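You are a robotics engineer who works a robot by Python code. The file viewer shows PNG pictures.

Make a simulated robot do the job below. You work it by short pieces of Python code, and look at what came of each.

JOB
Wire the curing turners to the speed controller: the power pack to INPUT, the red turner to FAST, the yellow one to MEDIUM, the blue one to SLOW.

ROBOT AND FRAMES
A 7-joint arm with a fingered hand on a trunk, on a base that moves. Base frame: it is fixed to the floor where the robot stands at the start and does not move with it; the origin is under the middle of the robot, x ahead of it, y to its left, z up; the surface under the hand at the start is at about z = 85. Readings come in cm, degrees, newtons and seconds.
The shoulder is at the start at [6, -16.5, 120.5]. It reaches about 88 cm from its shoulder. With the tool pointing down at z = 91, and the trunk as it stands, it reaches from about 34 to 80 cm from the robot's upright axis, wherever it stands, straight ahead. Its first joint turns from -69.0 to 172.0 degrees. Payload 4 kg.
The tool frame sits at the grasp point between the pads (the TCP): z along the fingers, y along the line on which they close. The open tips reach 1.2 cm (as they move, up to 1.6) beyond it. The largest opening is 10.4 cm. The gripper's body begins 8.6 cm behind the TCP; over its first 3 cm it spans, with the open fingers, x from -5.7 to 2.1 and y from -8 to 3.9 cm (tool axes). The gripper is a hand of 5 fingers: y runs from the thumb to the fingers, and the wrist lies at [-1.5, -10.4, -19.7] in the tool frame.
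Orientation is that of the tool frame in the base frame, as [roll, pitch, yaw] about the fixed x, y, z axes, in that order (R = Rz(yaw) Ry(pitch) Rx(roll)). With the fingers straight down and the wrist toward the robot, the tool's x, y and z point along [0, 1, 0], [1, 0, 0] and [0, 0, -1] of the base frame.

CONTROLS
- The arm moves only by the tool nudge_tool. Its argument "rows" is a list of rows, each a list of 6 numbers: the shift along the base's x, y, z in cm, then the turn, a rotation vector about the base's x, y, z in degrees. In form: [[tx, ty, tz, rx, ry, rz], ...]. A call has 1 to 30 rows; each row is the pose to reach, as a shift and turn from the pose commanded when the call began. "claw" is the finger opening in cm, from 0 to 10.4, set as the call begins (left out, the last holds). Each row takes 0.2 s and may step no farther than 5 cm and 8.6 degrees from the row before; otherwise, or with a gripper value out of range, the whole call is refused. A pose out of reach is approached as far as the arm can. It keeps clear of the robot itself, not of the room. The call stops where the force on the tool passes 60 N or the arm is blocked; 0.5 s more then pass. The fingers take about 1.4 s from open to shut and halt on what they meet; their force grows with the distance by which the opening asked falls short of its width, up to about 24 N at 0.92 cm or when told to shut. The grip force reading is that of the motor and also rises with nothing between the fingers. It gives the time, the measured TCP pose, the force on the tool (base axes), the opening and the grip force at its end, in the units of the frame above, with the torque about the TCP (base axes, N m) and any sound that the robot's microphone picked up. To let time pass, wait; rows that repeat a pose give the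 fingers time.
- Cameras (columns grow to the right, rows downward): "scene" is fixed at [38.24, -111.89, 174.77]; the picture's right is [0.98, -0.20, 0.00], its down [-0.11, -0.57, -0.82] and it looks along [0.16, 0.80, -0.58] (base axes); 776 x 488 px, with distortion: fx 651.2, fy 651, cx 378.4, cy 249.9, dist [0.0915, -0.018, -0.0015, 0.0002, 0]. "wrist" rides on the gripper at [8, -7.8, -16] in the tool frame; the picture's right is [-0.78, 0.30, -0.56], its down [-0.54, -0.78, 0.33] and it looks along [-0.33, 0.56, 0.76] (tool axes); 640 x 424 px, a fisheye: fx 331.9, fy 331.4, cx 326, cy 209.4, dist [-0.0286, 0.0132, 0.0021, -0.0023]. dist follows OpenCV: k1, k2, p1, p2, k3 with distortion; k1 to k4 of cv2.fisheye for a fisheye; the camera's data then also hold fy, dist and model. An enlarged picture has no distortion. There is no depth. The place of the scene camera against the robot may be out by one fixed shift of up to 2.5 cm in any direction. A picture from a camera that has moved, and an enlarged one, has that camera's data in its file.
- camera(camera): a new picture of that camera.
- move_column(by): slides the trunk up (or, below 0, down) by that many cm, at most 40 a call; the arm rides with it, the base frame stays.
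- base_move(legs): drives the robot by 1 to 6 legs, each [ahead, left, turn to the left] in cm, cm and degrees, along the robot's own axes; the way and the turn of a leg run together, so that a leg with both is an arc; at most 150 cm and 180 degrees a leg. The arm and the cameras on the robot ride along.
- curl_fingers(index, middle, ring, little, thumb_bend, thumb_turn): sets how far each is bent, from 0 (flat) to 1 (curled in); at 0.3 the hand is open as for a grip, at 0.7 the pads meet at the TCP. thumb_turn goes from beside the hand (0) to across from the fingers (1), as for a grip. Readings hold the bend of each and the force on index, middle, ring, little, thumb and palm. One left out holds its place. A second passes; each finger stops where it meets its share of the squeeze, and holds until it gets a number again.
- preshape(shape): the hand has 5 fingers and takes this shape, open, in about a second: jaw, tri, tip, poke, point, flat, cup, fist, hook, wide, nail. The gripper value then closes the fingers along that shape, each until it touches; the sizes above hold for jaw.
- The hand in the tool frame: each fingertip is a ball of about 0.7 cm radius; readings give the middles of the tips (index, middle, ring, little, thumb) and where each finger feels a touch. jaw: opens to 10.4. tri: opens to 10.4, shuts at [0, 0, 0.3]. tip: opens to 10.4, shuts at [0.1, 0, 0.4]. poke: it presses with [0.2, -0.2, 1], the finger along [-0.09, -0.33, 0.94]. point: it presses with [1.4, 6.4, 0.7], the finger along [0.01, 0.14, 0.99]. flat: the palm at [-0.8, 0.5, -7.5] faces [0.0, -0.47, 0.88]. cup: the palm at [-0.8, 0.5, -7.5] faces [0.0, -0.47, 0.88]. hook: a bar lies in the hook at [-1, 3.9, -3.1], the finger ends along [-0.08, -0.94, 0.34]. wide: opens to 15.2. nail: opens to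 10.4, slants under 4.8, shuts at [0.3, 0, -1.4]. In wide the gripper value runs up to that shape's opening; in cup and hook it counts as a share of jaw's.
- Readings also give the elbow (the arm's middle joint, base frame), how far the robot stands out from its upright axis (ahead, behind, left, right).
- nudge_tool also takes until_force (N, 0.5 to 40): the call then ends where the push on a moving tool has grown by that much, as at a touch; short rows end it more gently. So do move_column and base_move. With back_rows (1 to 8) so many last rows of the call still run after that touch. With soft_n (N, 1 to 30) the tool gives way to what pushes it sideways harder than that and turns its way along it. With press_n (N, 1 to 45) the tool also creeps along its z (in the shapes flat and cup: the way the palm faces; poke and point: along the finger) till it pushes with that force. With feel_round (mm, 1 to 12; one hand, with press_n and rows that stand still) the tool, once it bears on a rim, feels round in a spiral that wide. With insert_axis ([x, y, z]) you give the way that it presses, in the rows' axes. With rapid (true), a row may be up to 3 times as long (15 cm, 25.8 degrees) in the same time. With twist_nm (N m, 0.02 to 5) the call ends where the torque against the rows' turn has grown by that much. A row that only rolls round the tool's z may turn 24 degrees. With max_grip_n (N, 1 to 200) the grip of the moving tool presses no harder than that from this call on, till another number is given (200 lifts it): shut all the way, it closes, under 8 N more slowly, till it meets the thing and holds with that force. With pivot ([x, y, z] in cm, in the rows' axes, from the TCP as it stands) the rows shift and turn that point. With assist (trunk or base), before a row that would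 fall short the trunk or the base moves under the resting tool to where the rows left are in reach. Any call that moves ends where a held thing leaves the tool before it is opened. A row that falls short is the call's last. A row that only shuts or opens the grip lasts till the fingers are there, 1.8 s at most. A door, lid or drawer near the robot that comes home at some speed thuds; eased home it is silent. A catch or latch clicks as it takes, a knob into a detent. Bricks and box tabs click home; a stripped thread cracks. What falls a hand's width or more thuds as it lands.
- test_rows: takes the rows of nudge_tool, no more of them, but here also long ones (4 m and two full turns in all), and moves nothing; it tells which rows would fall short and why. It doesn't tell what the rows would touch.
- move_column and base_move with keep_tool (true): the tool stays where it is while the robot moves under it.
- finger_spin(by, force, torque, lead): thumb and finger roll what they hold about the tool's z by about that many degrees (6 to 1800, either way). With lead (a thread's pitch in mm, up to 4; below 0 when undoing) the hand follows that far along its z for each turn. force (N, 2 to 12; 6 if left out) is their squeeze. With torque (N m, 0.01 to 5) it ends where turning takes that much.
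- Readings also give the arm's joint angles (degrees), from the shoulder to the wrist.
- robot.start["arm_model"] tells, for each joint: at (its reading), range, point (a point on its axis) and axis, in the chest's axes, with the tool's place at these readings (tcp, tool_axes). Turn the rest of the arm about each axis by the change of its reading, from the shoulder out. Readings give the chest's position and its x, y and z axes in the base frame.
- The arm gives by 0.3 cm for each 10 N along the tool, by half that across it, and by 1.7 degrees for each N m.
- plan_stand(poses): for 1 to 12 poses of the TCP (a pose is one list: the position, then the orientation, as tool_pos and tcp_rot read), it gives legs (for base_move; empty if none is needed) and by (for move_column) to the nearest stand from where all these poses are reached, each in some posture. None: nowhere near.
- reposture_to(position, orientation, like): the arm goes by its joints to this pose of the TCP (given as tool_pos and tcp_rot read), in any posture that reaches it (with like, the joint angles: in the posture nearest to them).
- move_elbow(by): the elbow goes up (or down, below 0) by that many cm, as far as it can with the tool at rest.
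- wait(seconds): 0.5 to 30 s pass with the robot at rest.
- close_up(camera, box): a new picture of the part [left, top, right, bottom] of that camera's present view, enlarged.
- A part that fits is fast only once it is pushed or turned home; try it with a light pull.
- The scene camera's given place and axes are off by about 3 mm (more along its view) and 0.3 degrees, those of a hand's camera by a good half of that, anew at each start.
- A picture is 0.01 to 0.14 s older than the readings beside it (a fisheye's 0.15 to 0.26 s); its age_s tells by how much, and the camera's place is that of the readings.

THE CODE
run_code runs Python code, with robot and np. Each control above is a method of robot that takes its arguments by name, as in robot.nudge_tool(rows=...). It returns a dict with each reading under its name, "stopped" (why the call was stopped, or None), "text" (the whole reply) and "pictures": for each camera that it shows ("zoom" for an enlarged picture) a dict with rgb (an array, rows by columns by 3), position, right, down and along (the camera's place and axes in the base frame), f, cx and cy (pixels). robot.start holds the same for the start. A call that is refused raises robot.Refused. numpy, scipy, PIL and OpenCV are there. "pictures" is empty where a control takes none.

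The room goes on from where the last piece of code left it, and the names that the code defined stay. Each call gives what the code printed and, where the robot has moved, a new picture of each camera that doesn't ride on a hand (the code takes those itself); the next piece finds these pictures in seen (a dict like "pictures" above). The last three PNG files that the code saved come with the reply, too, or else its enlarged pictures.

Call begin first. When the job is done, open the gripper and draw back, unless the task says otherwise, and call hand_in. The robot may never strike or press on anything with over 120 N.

Request:
begin()

```text
The code runs in /workdir/runs/start0.
time: 0.0
tool_pos: [61.13, -13.42, 119.6]
tcp_rot: [-179.9, -0.1, 90.0]
force: [0.1, 0.6, 0.0]
ft_torque: [0.02, 0.03, 0.01]
opening: 10.35
gripper_force: 0.0
shape: jaw
bend: [0.3, 0.3, 0.3, 0.3, 0.3, 0.97]
finger forces: [0.0, 0.0, 0.0, 0.0, 0.0, 0.0]
fingertips: [[0.58, 5.79, 0.29], [-1.12, 5.9, 0.36], [-2.88, 5.91, 0.04], [-4.31, 5.71, -1.93], [0.04, -5.89, 0.25]]
joint angles: [94.1, 39.2, -62.6, 93.4, -114.8, 96.1, -133.4]
elbow: [33.23, -36.56, 123.5]
trunk travel left (down, up): [-70.0, 21.0]
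robot x, y, heading: [-0.08, -0.44, -0.1]
stands out: [68.8, 24.0, 24.0, 44.9]
chest position: [0.49, -0.29, 120.46]
chest axes: [[1.0, 0.0, -0.003], [0.0, 1.0, 0.0025], [0.003, -0.0025, 1.0]]
at 0 s; pictures: scene
```

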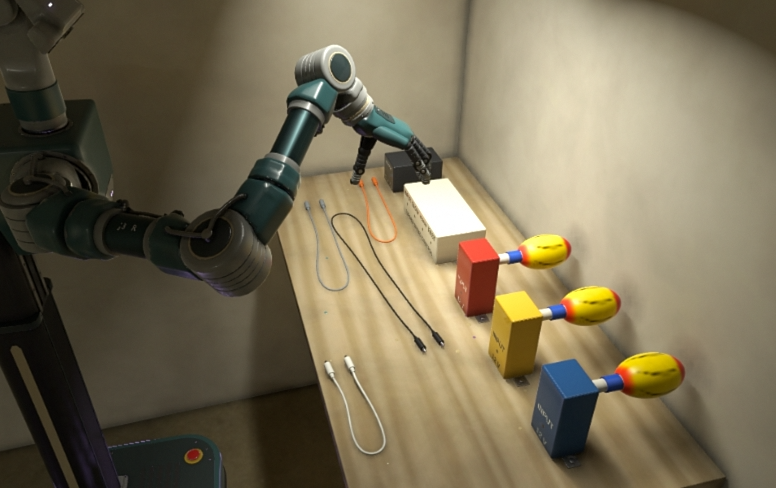

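```python
from PIL import Image
import cv2
def save(p,name):
    Image.fromarray(p['rgb'] if isinstance(p,dict) else p).save(name)
print(robot.start.keys())
print(robot.start['arm_model'])
r=robot.camera(camera='wrist')
print({k:v for k,v in r['pictures']['wrist'].items() if k!='rgb'})
save(r['pictures']['wrist'],'w0.png')
r=robot.close_up(camera='scene',box=[280,130,520,300]); save(r['pictures']['zoom'],'z0.png')
print({k:v for k,v in r['pictures']['zoom'].items() if k!='rgb'}, r['pictures']['zoom']['rgb'].shape)
r=robot.close_up(camera='scene',box=[300,230,700,488]); save(r['pictures']['zoom'],'z1.png')
```

```text
dict_keys(['stopped', 'text', 'time', 'tool_pos', 'tcp_rot', 'force', 'ft_torque', 'opening', 'gripper_force', 'shape', 'bend', 'finger forces', 'fingertips', 'joint angles', 'elbow', 'trunk travel left (down, up)', 'robot x, y, heading', 'stands out', 'chest position', 'chest axes', 'pictures', 'arm_model'])
{'at': [94.13, 39.24, -62.6, 93.36, -114.77, 96.07, -133.4], 'range': [[-66.0, 170.0], [-23.0, 147.0], [-147.0, 147.0], [2.0, 144.0], [-164.0, 164.0], [-115.0, 115.0], [-172.0, 172.0]], 'point': [[5.64, -9.2, 0.03], [5.64, -16.2, 0.05], [13.52, -22.65, 0.66], [32.96, -36.32, 3.07], [39.47, -30.08, 8.32], [49.9, -14.31, 19.09], [53.23, -14.33, 14.71]], 'axis': [[0.0, -1.0, 0.0025], [0.0749, -0.0025, -0.9972], [0.7724, -0.6324, 0.0596], [-0.3568, -0.3543, 0.8644], [0.4794, 0.7247, 0.495], [-0.5785, 0.685, -0.4427], [0.6056, -0.0028, -0.7958]], 'slides': [False, False, False, False, False, False, False], 'tcp': [60.43, -12.89, -0.59], 'tool_axes': [[-0.0005, 1.0, -0.004], [1.0, 0.0006, 0.0047], [0.0047, -0.004, -1.0]]}
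{'position': array([ 53.27,  -5.48, 135.49]), 'right': array([ 0.2978, -0.7766,  0.5551]), 'down': array([-0.7765, -0.5353, -0.3323]), 'along': array([ 0.5552, -0.3322, -0.7625]), 'f': 331.9, 'cx': 326.0, 'cy': 209.4, 'fy': 331.4, 'dist': array([-0.0286,  0.0132,  0.0021, -0.0023]), 'model': 'fisheye', 'age_s': 0.2}
{'position': array([  38.24, -111.89,  174.77]), 'right': array([ 0.9804, -0.197 ,  0.    ]), 'down': array([-0.1139, -0.567 , -0.8158]), 'along': array([ 0.1607,  0.7998, -0.5783]), 'f': 1872.0, 'cx': 326.5, 'cy': 343.2, 'age_s': 0.057} (487, 776, 3)
at 0 s; pictures: w0.png, z0.png, z1.png
```

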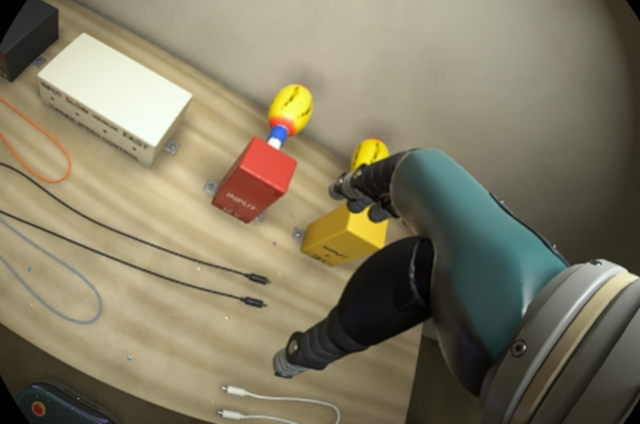

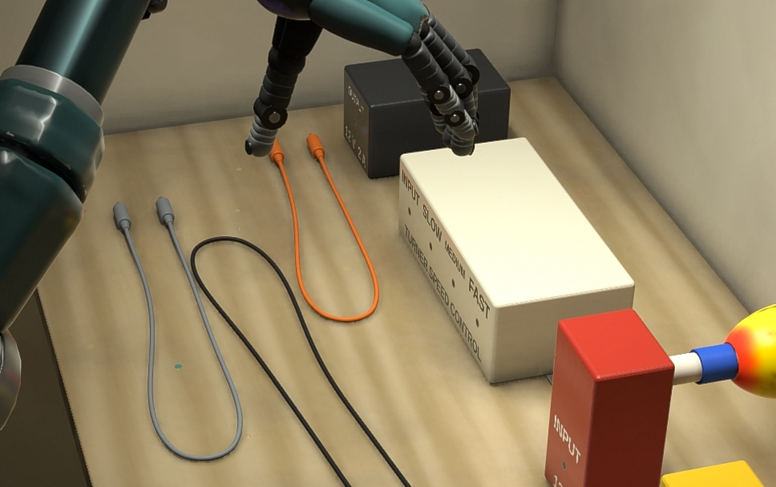

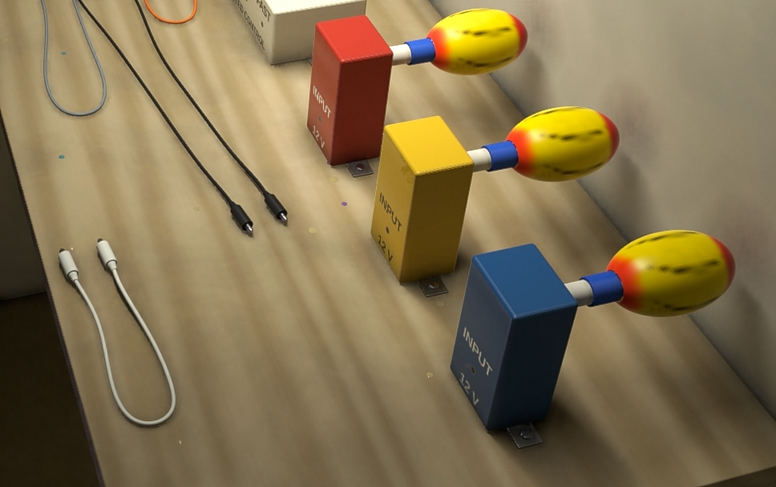

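```python
from scipy.spatial.transform import Rotation as Rot
def ray(p,u,v):
    f=p['f']; fy=p.get('fy',f)
    K=np.array([[f,0,p['cx']],[0,fy,p['cy']],[0,0,1.]])
    pt=np.array([[[u,v]]],float)
    if p.get('model')=='fisheye':
        x,y=cv2.fisheye.undistortPoints(pt,K,np.array(p['dist'],float))[0,0]
    elif p.get('dist') is not None:
        x,y=cv2.undistortPoints(pt,K,np.array(p['dist'],float))[0,0]
    else:
        x,y=(u-p['cx'])/f,(v-p['cy'])/fy
    d=x*np.array(p['right'])+y*np.array(p['down'])+np.array(p['along'])
    return np.array(p['position'],float),d/np.linalg.norm(d)
def onz(p,u,v,z):
    o,d=ray(p,u,v); return o+d*(z-o[2])/d[2]
def onplane(p,u,v,pt,n):
    o,d=ray(p,u,v); n=np.array(n,float); return o+d*np.dot(np.array(pt)-o,n)/np.dot(d,n)
def proj(p,P):
    P=np.atleast_2d(np.array(P,float))-np.array(p['position'])
    C=np.stack([P@np.array(p['right']),P@np.array(p['down']),P@np.array(p['along'])],1)
    f=p['f']; fy=p.get('fy',f)
    K=np.array([[f,0,p['cx']],[0,fy,p['cy']],[0,0,1.]])
    if p.get('model')=='fisheye':
        return cv2.fisheye.projectPoints(C[None],np.zeros(3),np.zeros(3),K,np.array(p['dist'],float))[0][0]
    d=np.array(p['dist'],float) if p.get('dist') is not None else np.zeros(5)
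    return cv2.projectPoints(C,np.zeros(3),np.zeros(3),K,d)[0][:,0]
def tri(obs):
    A=np.zeros((3,3));b=np.zeros(3);rs=[]
    for p,u,v in obs:
        o,d=ray(p,u,v); M=np.eye(3)-np.outer(d,d); A+=M;b+=M@o; rs.append((o,M))
    X=np.linalg.solve(A,b)
    return X,[round(float(np.linalg.norm(M@(X-o))),3) for o,M in rs]
np.set_printoptions(precision=2,suppress=True)
def zoom(cam,box,name=None):
    p=robot.close_up(camera=cam,box=[int(b) for b in box])['pictures']['zoom']
    if name: save(p,name)
    return p
S0=robot.start['pictures']['scene']
print({k:v for k,v in S0.items() if k!='rgb'})
za=zoom('scene',[370,160,500,270],'z0.png')
zb=zoom('scene',[310,310,460,400],'z1.png')
zc=zoom('scene',[290,160,420,240],'z2.png')
for n,(u,v) in dict(gray1=(307,206),gray2=(322,204),or1=(362,184),or2=(375,181),bl1=(420,343),bl2=(437,338),wh1=(329,369),wh2=(349,363),ctrlFL=(406,210),ctrlFR=(436,263),redFR=(468,317),yelFR=(504,378),blueFR=(553,458),tabNL=(300,178),tabFL=(457,157),tabN=(345,487)).items():
    print(n,onz(S0,u,v,85.3))
```

```text
{'position': array([  38.24, -111.89,  174.77]), 'right': array([ 0.98, -0.2 ,  0.  ]), 'down': array([-0.11, -0.57, -0.82]), 'along': array([ 0.16,  0.8 , -0.58]), 'f': 651.2, 'cx': 378.4, 'cy': 249.9, 'fy': 651.0, 'dist': array([ 0.09, -0.02, -0.  ,  0.  ,  0.  ]), 'model': 'radial', 'age_s': 0.057}
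gray1 [48.68 35.04 85.3 ]
gray2 [52.65 35.27 85.3 ]
or1 [64.86 43.66 85.3 ]
or2 [68.72 44.61 85.3 ]
bl1 [ 64.89 -20.94  85.3 ]
bl2 [ 68.56 -20.21  85.3 ]
wh1 [ 46.33 -24.38  85.3 ]
wh2 [ 50.27 -23.58  85.3 ]
ctrlFL [73.67 28.02 85.3 ]
ctrlFR [75.11  4.1  85.3 ]
redFR [ 76.55 -15.37  85.3 ]
yelFR [ 77.8  -32.95  85.3 ]
blueFR [ 79.35 -50.98  85.3 ]
tabNL [48.41 50.37 85.3 ]
tabFL [95.29 53.89 85.3 ]
tabN [ 45.4  -49.81  85.3 ]
at 0 s; pictures: z0.png, z1.png, z2.png
```

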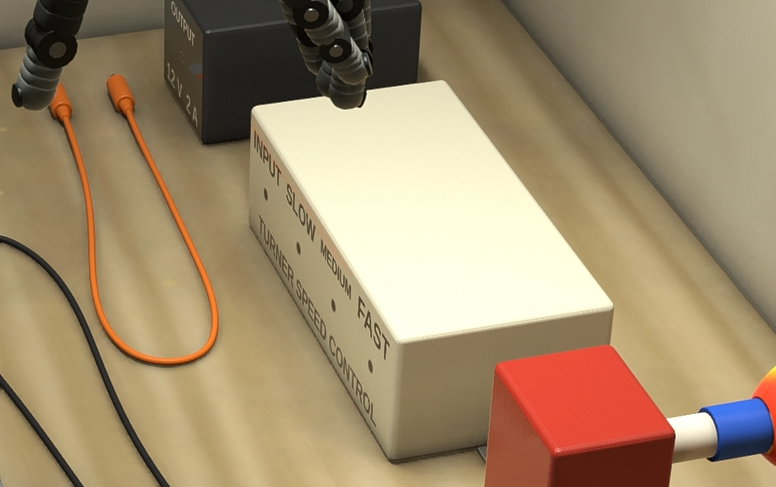

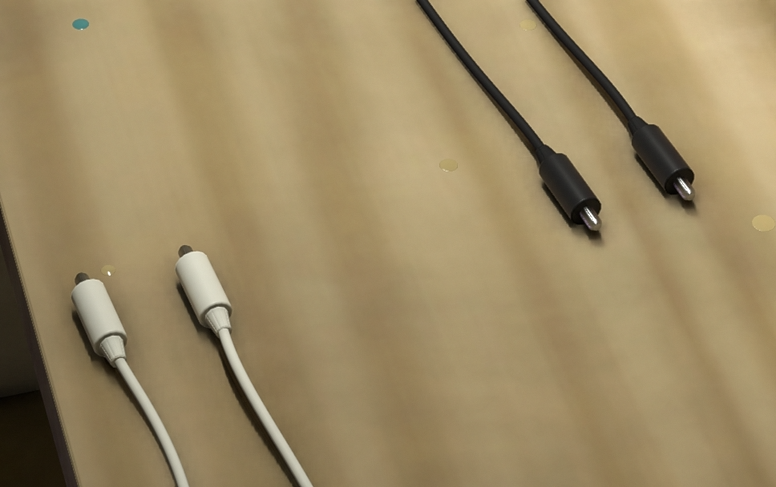

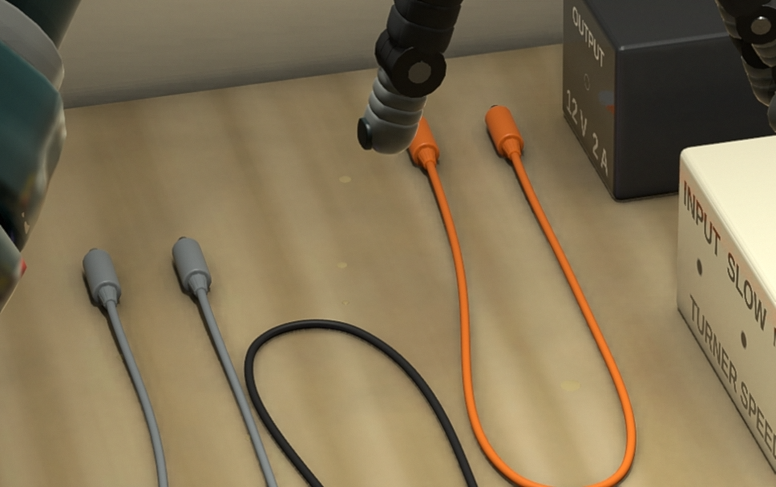

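```python
def plen(p,pts,z=85.2):
    P=np.array([onz(p,u,v,z) for u,v in pts]); return np.linalg.norm(np.diff(P,axis=0),axis=1).sum()
print('gray',plen(S0,[(308,211),(315,228),(318,245),(317,265),(319,280),(327,288),(338,290),(346,286),(348,275),(343,258),(333,233),(324,209)]))
print('orange',plen(S0,[(363,188),(367,205),(368,225),(372,237),(383,242),(393,240),(395,230),(389,213),(377,186)]))
print('white',plen(S0,[(332,378),(343,398),(350,422),(355,442),(364,452),(376,453),(384,444),(382,425),(370,402),(352,372)]))
print('black',plen(S0,[(415,335),(395,313),(375,283),(350,252),(334,230),(332,218),(341,212),(353,216),(364,230),(378,260),(400,290),(416,313),(433,331)]))
last=None
def st(r,full=False):
    global last; last=r
    print('t',r['time'],'pos',r['tool_pos'],'rot',r['tcp_rot'],'F',r['force'],'T',r['ft_torque'],'open',r['opening'],'gf',r['gripper_force'],'ff',r['finger forces'],'stop',r['stopped'])
    if full: print(r['text'])
    return r
ims=[]
for sh in ['tri','tip','nail']:
    r=robot.preshape(shape=sh); 
    r=robot.nudge_tool(rows=[[0]*6],claw=1.4); print(sh,r['fingertips'],r['bend'],r['opening'])
    a=zoom('scene',[330,90,450,200])['rgb']
    b=robot.camera(camera='wrist')['pictures']['wrist']['rgb']
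    print(a.shape,b.shape)
    b=cv2.resize(b,(int(b.shape[1]*a.shape[0]/b.shape[0]),a.shape[0]))
    save(np.hstack([a,b]),sh+'.png')
st(r,True)
```

```text
gray 70.98412591459527
orange 56.92595192248362
white 39.442746350875936
black 102.17929348796514
tri [[0.77, 1.34, 0.37], [-0.81, 1.45, 0.39], [-2.49, -0.74, -5.43], [-3.6, -0.96, -6.21], [0.01, -1.51, 0.27]] [0.65, 0.65, 0.95, 0.96, 0.65, 1.0] 1.34
(487, 776, 3) (424, 640, 3)
tip [[0.03, 1.12, 0.24], [-0.73, -0.42, -4.71], [-2.49, -0.74, -5.43], [-3.6, -0.96, -6.21], [-0.02, -1.28, 0.18]] [0.67, 0.93, 0.95, 0.96, 0.65, 1.0] 1.48
(487, 776, 3) (424, 640, 3)
nail [[0.31, 1.4, -1.43], [-0.73, -0.42, -4.71], [-2.49, -0.74, -5.43], [-3.61, -0.79, -6.09], [0.31, -1.48, -1.49]] [0.73, 0.93, 0.95, 0.96, 0.5, 1.0] 1.45
(487, 776, 3) (424, 640, 3)
t 10.2 pos [61.05, -13.33, 119.64] rot [-179.9, -0.1, 90.0] F [-0.8, 0.2, 0.2] T [0.02, 0.02, 0.0] open 1.45 gf 0.1 ff [0.0, 0.0, 0.0, 0.0, 0.0, 0.0] stop None
time: 10.2
tool_pos: [61.05, -13.33, 119.64]
tcp_rot: [-179.9, -0.1, 90.0]
force: [-0.8, 0.2, 0.2]
mean force: [-0.16, -0.06, 0.05]
ft_torque: [0.02, 0.02, 0.0]
opening: 1.45
gripper_force: 0.1
shape: nail
bend: [0.73, 0.93, 0.95, 0.96, 0.5, 1.0]
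finger forces: [0.0, 0.0, 0.0, 0.0, 0.0, 0.0]
fingertips: [[0.31, 1.4, -1.43], [-0.73, -0.42, -4.71], [-2.49, -0.74, -5.43], [-3.61, -0.79, -6.09], [0.31, -1.48, -1.49]]
joint angles: [94.2, 39.1, -62.6, 93.5, -114.6, 96.3, -133.2]
elbow: [33.25, -36.59, 123.36]
joints allow a turn about the tool's z of: [110.0, -30.0]
trunk travel left (down, up): [-70.0, 21.0]
robot x, y, heading: [-0.08, -0.44, -0.1]
stands out: [66.8, 24.0, 24.0, 44.8]
chest position: [0.48, -0.29, 120.46]
chest axes: [[1.0, 0.0, -0.0029], [0.0, 1.0, 0.0025], [0.0029, -0.0025, 1.0]]
at 10 s; pictures: scene, tri.png, tip.png, nail.png
```

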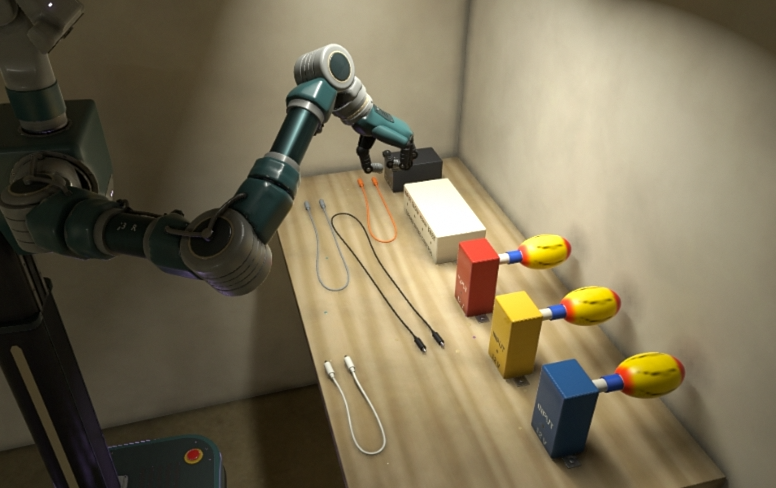

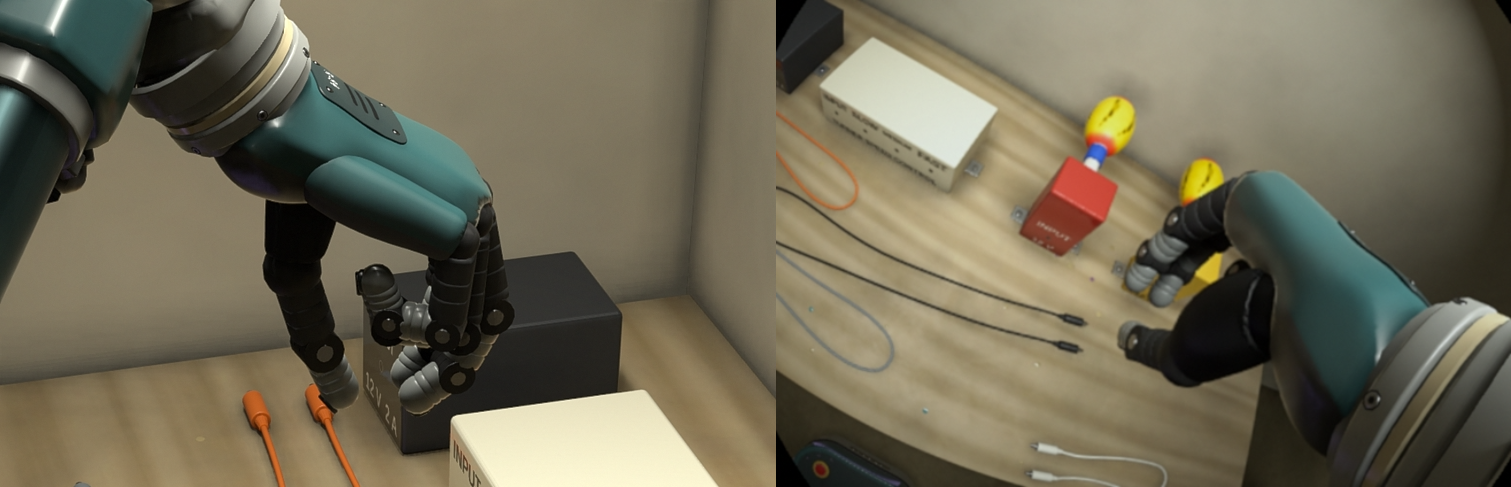

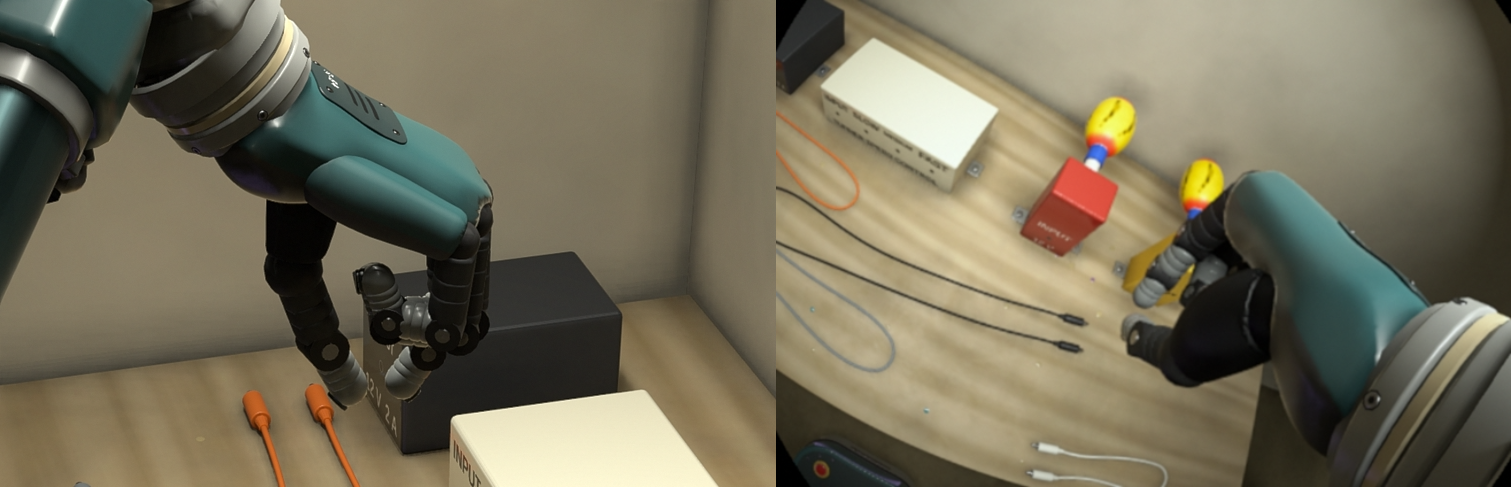

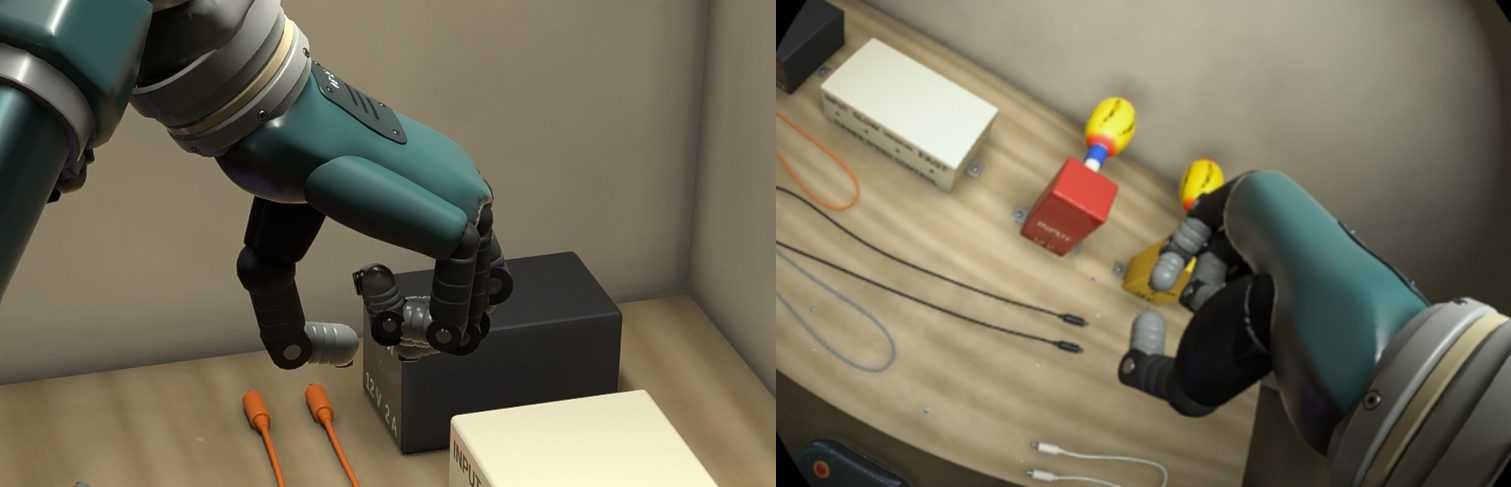

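```python
def Rm(rot): return Rot.from_euler('xyz',rot,degrees=True)
def cur(): return np.array(last['tool_pos'],float),Rm(last['tcp_rot'])
def mkrows(pos,R=None,step=3.0,astep=6.0,frm=None):
    p0,R0=frm if frm else cur()
    d=np.array(pos,float)-p0
    rv=(R*R0.inv()).as_rotvec(degrees=True) if R is not None else np.zeros(3)
    n=int(max(1,np.ceil(np.linalg.norm(d)/step),np.ceil(np.linalg.norm(rv)/astep)))
    if n>30: n=30
    return [list(map(float,np.r_[d,rv]*(i+1)/n)) for i in range(n)]
def go(pos,R=None,step=3.0,astep=6.0,quiet=False,**kw):
    global last
    r=robot.nudge_tool(rows=mkrows(pos,R,step,astep),**kw)
    if quiet and not r['stopped']: last=r
    else: st(r)
    if r['stopped']: print(r['text'])
    return r
def test(pos,R=None):
    r=robot.test_rows(rows=mkrows(pos,R)); print(r['text']); return r
def wcam(name=None):
    p=robot.camera(camera='wrist')['pictures']['wrist']
    if name: save(p,name)
    return p
def Rt(az,tilt=0,roll=0):
    # az: azimuth of tool x (the pin's direction); tilt: fingers lean toward the pin (hand leans back); roll about the pin axis
    R0=Rot.from_matrix(np.array([[1,0,0],[0,-1,0],[0,0,-1.]]).T)
    return Rot.from_euler('z',az,degrees=True)*Rot.from_euler('x',roll,degrees=True)*Rot.from_euler('y',-tilt,degrees=True)*R0
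print(Rt(90).as_euler('xyz',degrees=True), Rt(0,20).as_matrix())
st(robot.preshape(shape='tri'))
for pos in [[55,10,108],[55,25,105],[55,40,105]]:
    test(pos,Rt(90))
for az in [60,30,3]:
  for y in [-45,-10,10,25,42]:
    r=robot.plan_stand(poses=[[72,y,90]+list(Rt(az,10).as_euler('xyz',degrees=True))]); print(az,y,r['text'])
```

```text
[180.   0.  90.] [[ 0.94  0.    0.34]
 [ 0.   -1.    0.  ]
 [ 0.34  0.   -0.94]]
t 11.1 pos [61.05, -13.33, 119.64] rot [-179.9, -0.1, 90.0] F [-0.9, 0.2, 0.9] T [0.03, 0.01, 0.01] open 9.38 gf 0.1 ff [0.0, 0.0, 0.0, 0.0, 0.0, 0.0] stop None
every row is in reach
fingertips at the last pose, as now bent (base frame): [[60.7, 10.9, 107.6], [60.9, 9.1, 107.5], [54.3, 7.5, 113.4], [54.2, 6.4, 114.0], [49.0, 10.0, 107.7]]
every row is in reach
fingertips at the last pose, as now bent (base frame): [[60.7, 25.9, 104.6], [60.9, 24.1, 104.5], [54.3, 22.5, 110.4], [54.2, 21.4, 111.0], [49.0, 25.0, 104.7]]
would fall short: row 16, 17, 18, 19 (row 16: joint 2 at its end (1 is at the shoulder); short by 0.8 cm and 0.0 degrees; no clear posture reaches the last pose from here; it does with the base 0.0 cm ahead and 10.0 to the left; it does with the tool turned by [30.0, 0.0, 0.0] degrees about the base axes; with assist the robot looks for a place from which the rows are in reach)
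fingertips at the last pose, as now bent (base frame): [[60.7, 40.9, 104.6], [60.9, 39.1, 104.5], [54.3, 37.5, 110.4], [54.2, 36.4, 111.0], [49.0, 40.0, 104.7]]
60 -45 legs: [[7.5, -7.5, 0.0]]
by: 0.0
60 -10 legs: [[7.5, 0.0, 0.0]]
by: 0.0
60 10 legs: [[7.5, 7.5, 0.0]]
by: 0.0
60 25 legs: [[15.0, 15.0, 0.0]]
by: 0.0
60 42 legs: [[22.5, 22.5, 0.0]]
by: 0.0
30 -45 legs: [[7.5, -7.5, 0.0]]
by: 0.0
30 -10 legs: [[7.5, 0.0, 0.0]]
by: 0.0
30 10 legs: [[15.0, 7.5, 0.0]]
by: 0.0
30 25 legs: [[22.5, 15.0, 0.0]]
by: 0.0
30 42 legs: [[30.0, 22.5, 0.0]]
by: 0.0
3 -45 legs: [[15.0, 0.0, 0.0]]
by: 0.0
3 -10 legs: [[15.0, 0.0, 0.0]]
by: 0.0
3 10 legs: [[15.0, 15.0, 0.0]]
by: 0.0
3 25 legs: [[22.5, 22.5, 0.0]]
by: 0.0
3 42 legs: [[30.0, 22.5, 0.0], [0.0, 0.0, 15.0]]
by: 0.0
at 12 s; pictures: scene
```

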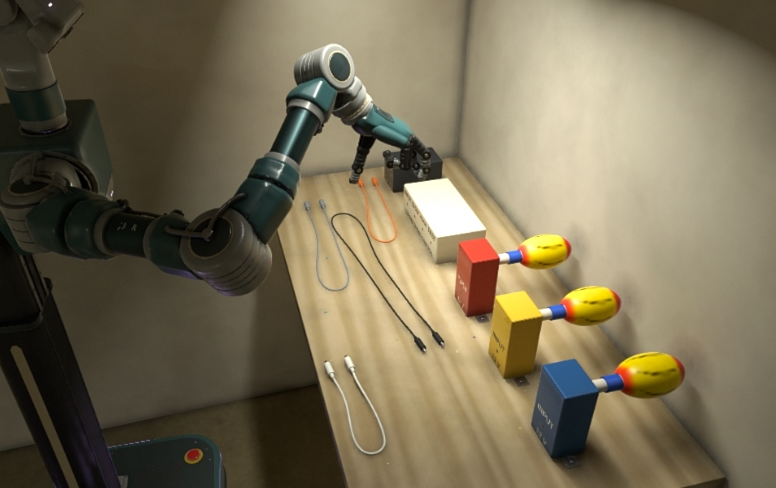

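```python
V={}
go([56,5,108],Rt(90),claw=3); V['a']=wcam('w0.png')
go([56,25,100],Rt(90)); V['b']=wcam('w1.png')
go([55,32,104],Rt(100)); V['c']=wcam('w2.png')
```

```text
t 13.8 pos [55.64, 4.81, 107.85] rot [-179.9, -0.1, 90.0] F [-0.4, 0.6, -0.6] T [-0.02, 0.02, -0.01] open 2.95 gf 0.0 ff [0.0, 0.0, 0.0, 0.0, 0.0, 0.0] stop None
t 16.1 pos [56.31, 25.39, 100.18] rot [179.9, 0.1, 90.2] F [0.1, -1.1, -0.1] T [0.02, 0.0, -0.04] open 2.95 gf 0.1 ff [0.1, 0.1, 0.1, 0.0, 0.0, 0.1] stop None
t 18.0 pos [55.17, 31.75, 103.99] rot [-179.8, -0.1, 99.7] F [0.2, 0.4, 0.4] T [0.01, 0.03, 0.01] open 2.95 gf 0.0 ff [0.0, 0.0, 0.0, 0.0, 0.0, 0.0] stop None
at 18 s; pictures: scene, w0.png, w1.png, w2.png
```

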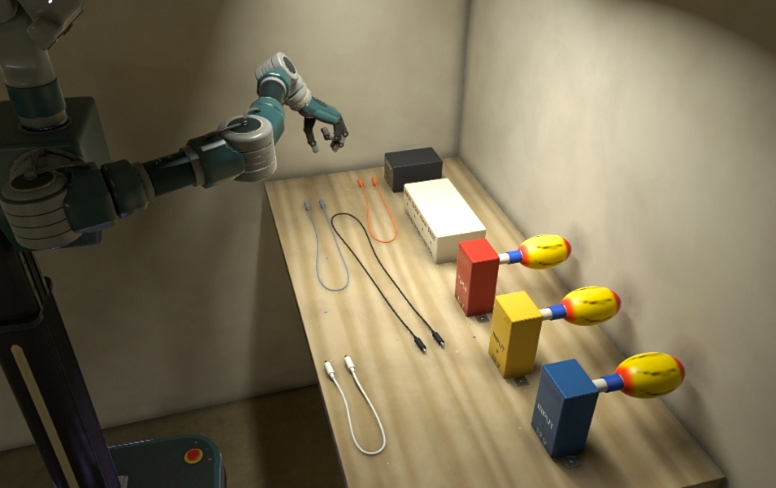

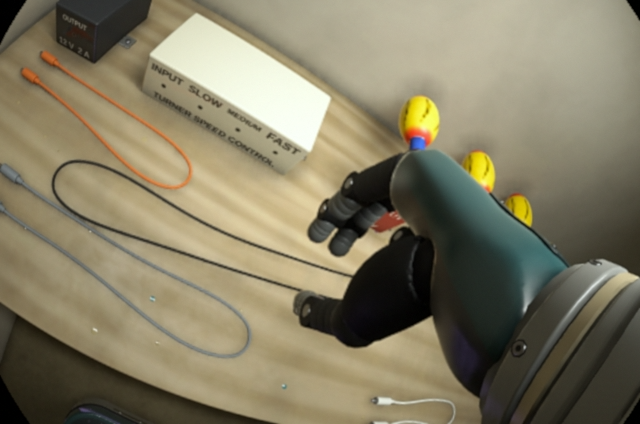

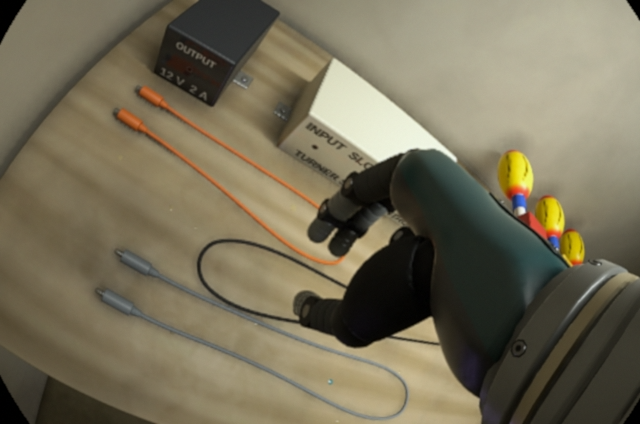

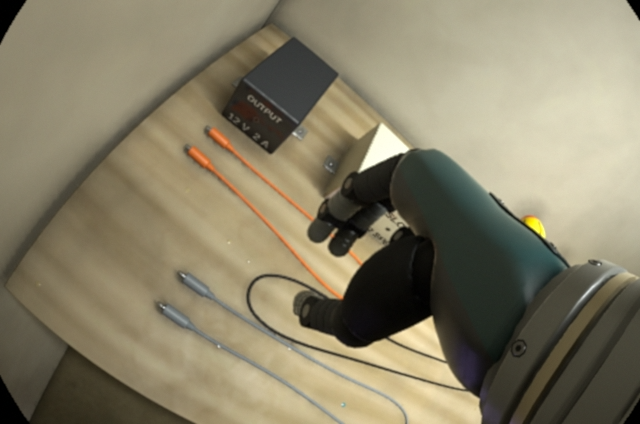

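```python
def zat(cam,P,half=40,name=None,ref=None):
    ref=ref or (wcam() if cam=='wrist' else S0)
    u,v=proj(ref,P)[0]
    H,W=ref['rgb'].shape[:2]
    hh=half*H/W
    u=min(max(u,half),W-half); v=min(max(v,hh),H-hh)
    return zoom(cam,[round(u-half),round(v-hh),round(u+half),round(v+hh)],name)
Z={}
Z['pack_c']=zoom('wrist',[200,80,320,160],'z0.png')
Z['or_c']=zoom('wrist',[150,110,270,190],'z1.png')
Z['gr_c']=zoom('wrist',[130,255,250,335],'z2.png')
print({k:v for k,v in Z['pack_c'].items() if k!='rgb'},Z['pack_c']['rgb'].shape)
```

```text
{'position': array([ 45.98,  38.19, 119.97]), 'right': array([ 0.42, -0.72,  0.56]), 'down': array([-0.68, -0.66, -0.33]), 'along': array([ 0.6 , -0.23, -0.76]), 'f': 1569.0, 'cx': 668.6, 'cy': 781.4, 'age_s': 0.196} (640, 640, 3)
at 18 s; pictures: z0.png, z1.png, z2.png
```

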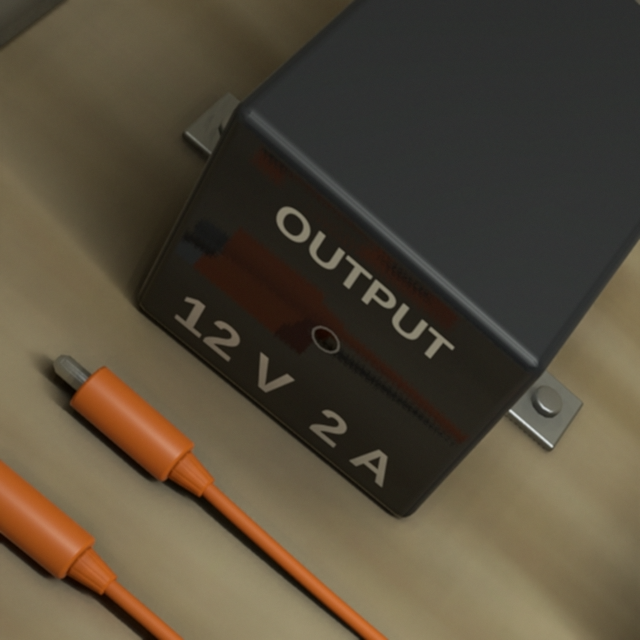

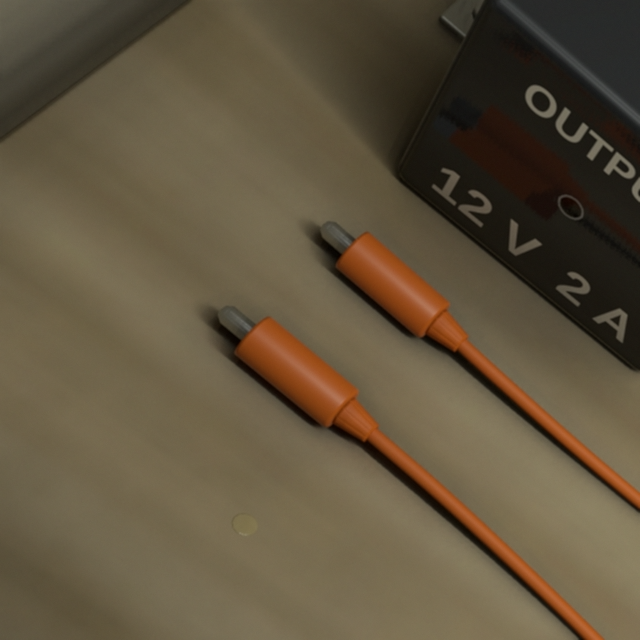

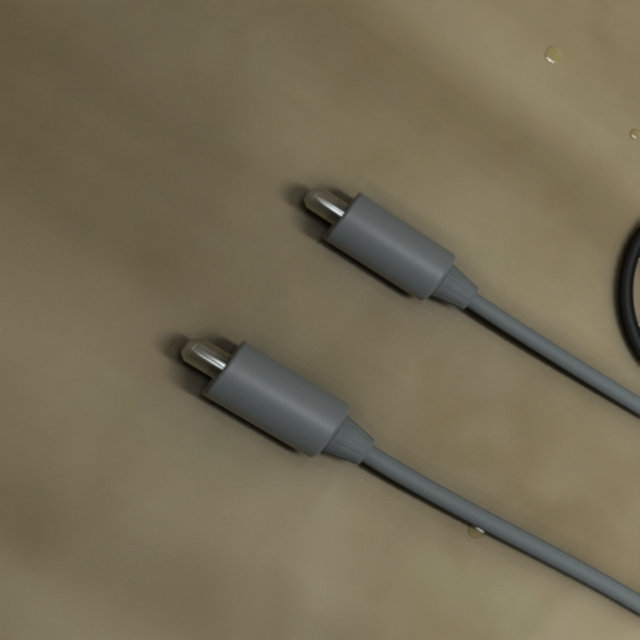

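```python
CMD=[np.array([55.05,31.8,103.97]),Rt(100)]
def go(pos,R=None,step=3.0,astep=6.0,quiet=False,settle=1,**kw):
    global last
    R=R if R is not None else CMD[1]
    rows=mkrows(pos,R,step,astep,frm=CMD)
    rows=(rows+[rows[-1]]*settle)[:30]
    r=robot.nudge_tool(rows=rows,**kw)
    if quiet and not r['stopped']: last=r
    else: st(r)
    CMD[0]=np.array(pos,float);CMD[1]=R
    if r['stopped'] or np.linalg.norm(np.array(r['tool_pos'])-CMD[0])>0.7:
        print(r['text']); CMD[0],CMD[1]=cur()
    return r
def zat(P,half=45,name=None,cam='wrist',ref=None):
    ref=ref or (wcam() if cam=='wrist' else S0)
    u,v=proj(ref,P)[0]
    H,W=ref['rgb'].shape[:2]
    hh=half if cam=='wrist' else half*H/W
    u=min(max(u,half),W-half); v=min(max(v,hh),H-hh)
    return zoom(cam,[round(u-half),round(v-hh),round(u+half),round(v+hh)],name)
print(onz(Z['pack_c'],325,339,89),onz(Z['or_c'],385,285,85.7),onz(Z['gr_c'],390,245,85.7))
go([60,22,97],Rt(90))
w=wcam()
Z['pack_d']=zat(onz(Z['pack_c'],325,339,89),55,'z0.png',ref=w)
Z['or_d']=zat(onz(Z['or_c'],340,330,85.7),50,'z1.png',ref=w)
Z['gr_d']=zat(onz(Z['gr_c'],340,320,85.7),60,'z2.png',ref=w)
```

```text
[73.48 42.39 89.  ] [69.77 44.55 85.7 ] [54.16 35.26 85.7 ]
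t 19.8 pos [59.81, 21.88, 97.03] rot [179.8, -0.1, 89.7] F [-0.8, -0.9, 0.6] T [0.01, 0.02, 0.02] open 2.95 gf 0.0 ff [0.0, 0.1, 0.0, 0.0, 0.0, 0.1] stop None
at 20 s; pictures: scene, z0.png, z1.png, z2.png
```

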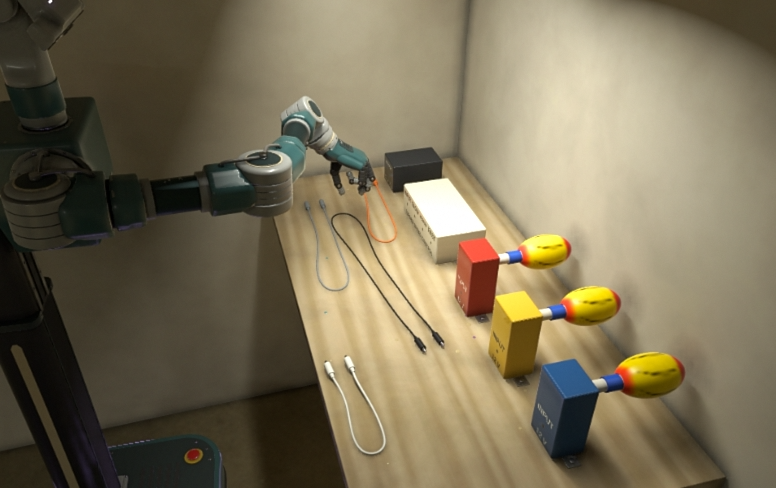

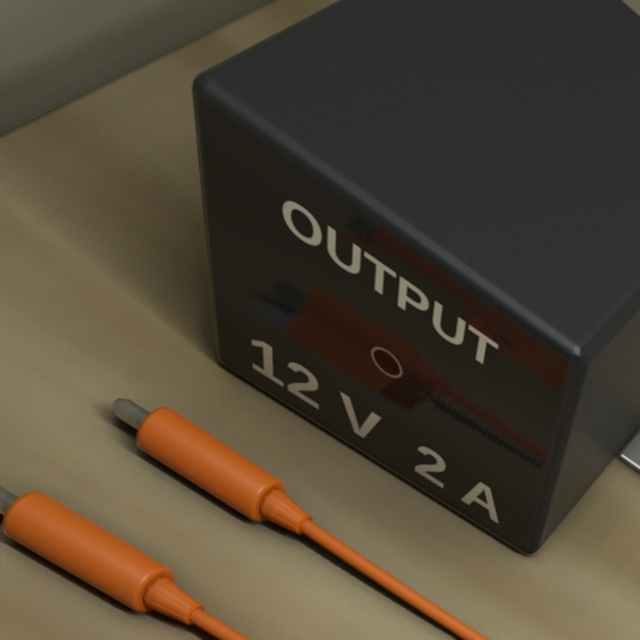

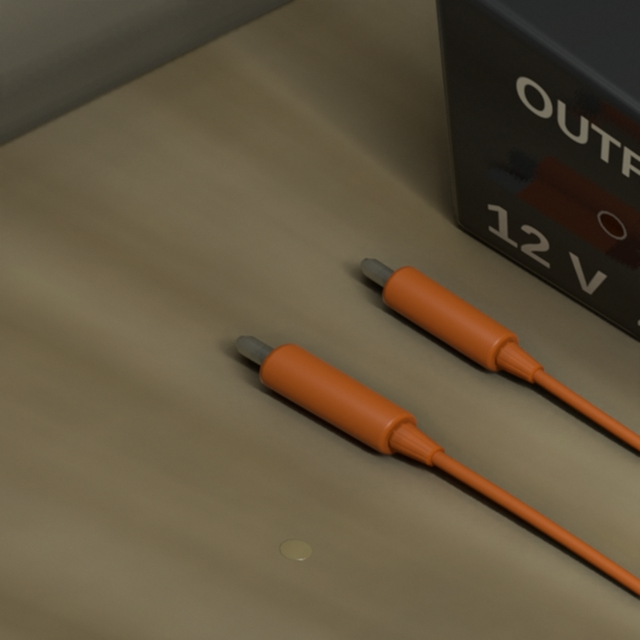

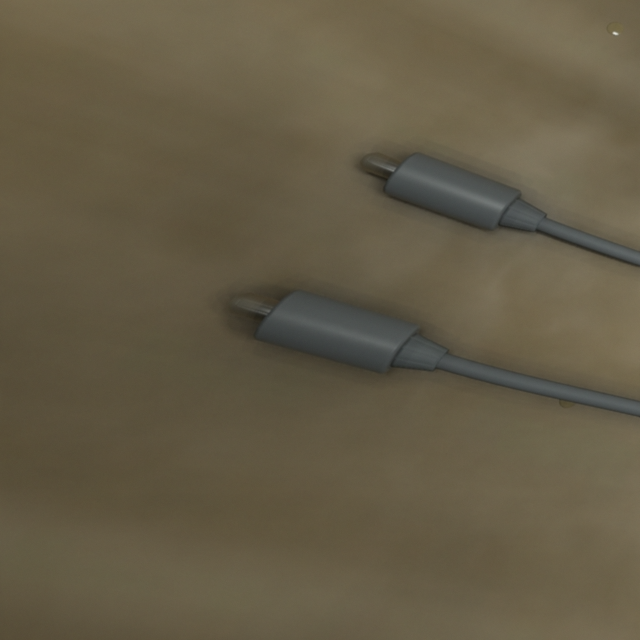

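```python
def T(*o):
    X,e=tri([(Z[k],u,v) for k,u,v in o]); return X,e
print('pack hole',T(('pack_c',325.5,339),('pack_d',387,362)))
print('pack TL',T(('pack_c',247,112),('pack_d',200,83)),'TR',T(('pack_c',537,367),('pack_d',579,356)))
print('pack BL',T(('pack_c',139,305),('pack_d',219,361)),'BR',T(('pack_c',404,517),('pack_d',531,553)))
print('spot',T(('or_c',245,524),('or_d',296,550)))
print('or far tip',T(('or_c',322,226),('or_d',363,263)),'boot end',T(('or_c',463,346),('or_d',538,376)))
print('or near tip',T(('or_c',219,311),('or_d',238,341)),'boot end',T(('or_c',373,434),('or_d',437,458)))
print('gr far tip',T(('gr_c',305,197),('gr_d',362,161)),'boot end',T(('gr_c',472,300),('gr_d',542,224)))
print('gr near tip',T(('gr_c',182,348),('gr_d',232,302)),'boot end',T(('gr_c',368,455),('gr_d',443,361)))
go([62,2,99],Rt(90))
w=wcam('w0.png')
Z['c1a']=zat([74.5,22,89],55,'z0.png',ref=w)
Z['c1b']=zat([75,10,89],60,'z1.png',ref=w)
```

```text
pack hole (array([73.49, 42.38, 89.11]), [0.074, 0.074])
pack TL (array([73.28, 46.53, 93.03]), [0.045, 0.045]) TR (array([73.93, 38.15, 93.02]), [0.026, 0.026])
pack BL (array([73.35, 46.65, 85.24]), [0.095, 0.095]) BR (array([74.02, 38.04, 85.39]), [0.08, 0.08])
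spot (array([62.17, 42.57, 85.19]), [0.093, 0.093])
or far tip (array([69.98, 46.74, 85.68]), [0.116, 0.116]) boot end (array([69.96, 42.02, 85.87]), [0.082, 0.082])
or near tip (array([65.96, 46.66, 85.69]), [0.121, 0.121]) boot end (array([66.  , 41.96, 85.88]), [0.075, 0.075])
gr far tip (array([53.97, 37.57, 85.91]), [0.134, 0.134]) boot end (array([54.26, 32.98, 86.11]), [0.108, 0.108])
gr near tip (array([50.06, 37.39, 85.81]), [0.164, 0.164]) boot end (array([50.33, 32.76, 86.1 ]), [0.147, 0.147])
t 21.9 pos [62.05, 2.05, 98.95] rot [179.8, -0.1, 89.7] F [0.2, -0.7, 1.2] T [0.02, 0.0, 0.03] open 2.95 gf 0.1 ff [0.0, 0.1, 0.1, 0.1, 0.0, 0.1] stop None
at 22 s; pictures: scene, w0.png, z0.png, z1.png
```

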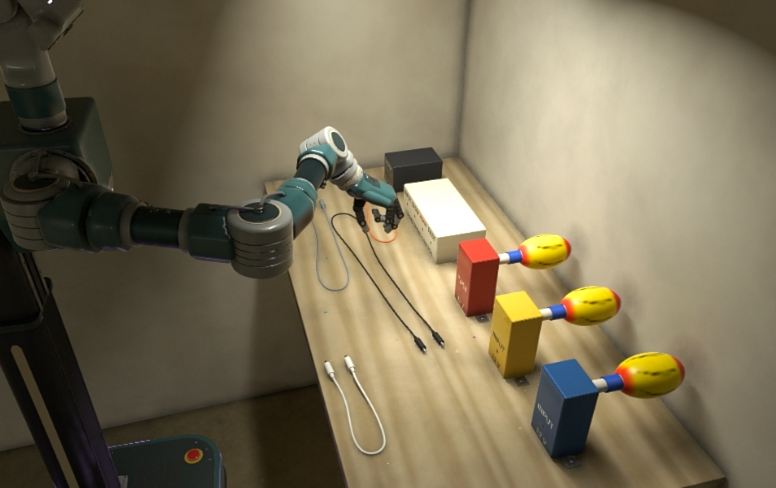

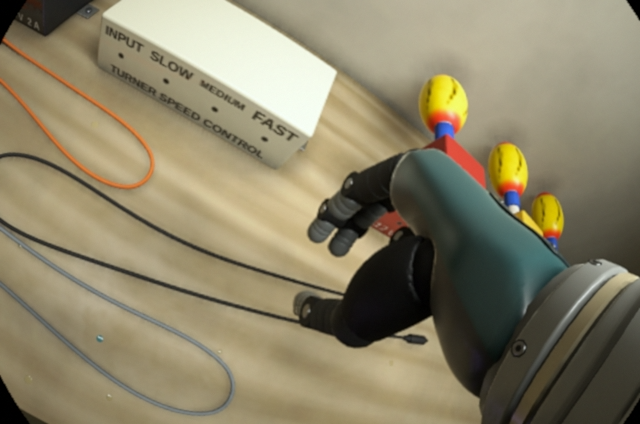

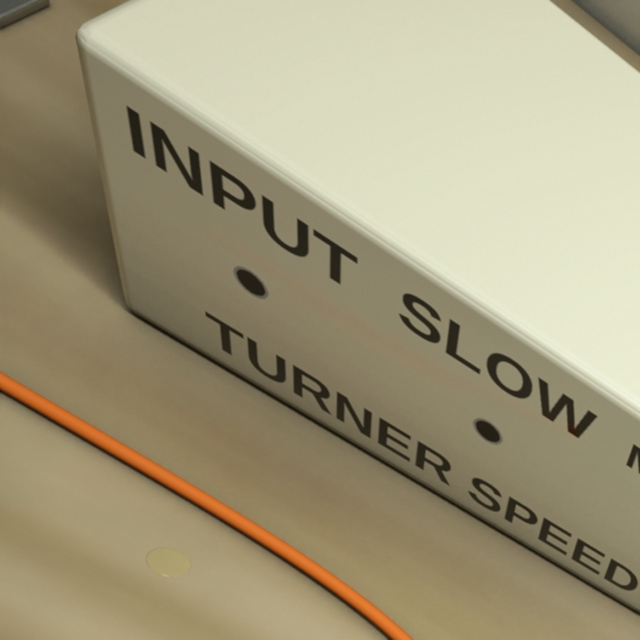

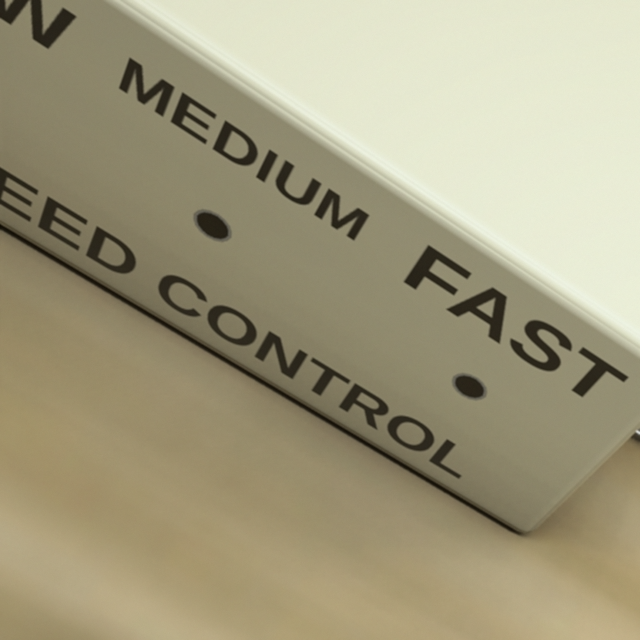

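```python
go([52,14,97],Rt(95))
w=wcam('w0.png')
Z['c2a']=zat([74.5,22,89],55,'z0.png',ref=w)
Z['c2b']=zat([75,12,89],55,'z1.png',ref=w)
```

```text
t 23.4 pos [51.7, 13.9, 96.94] rot [179.7, 0.1, 94.8] F [0.7, 0.5, -0.1] T [-0.02, -0.04, 0.02] open 2.95 gf 0.1 ff [0.1, 0.1, 0.1, 0.0, 0.1, 0.0] stop None
at 23 s; pictures: scene, w0.png, z0.png, z1.png
```

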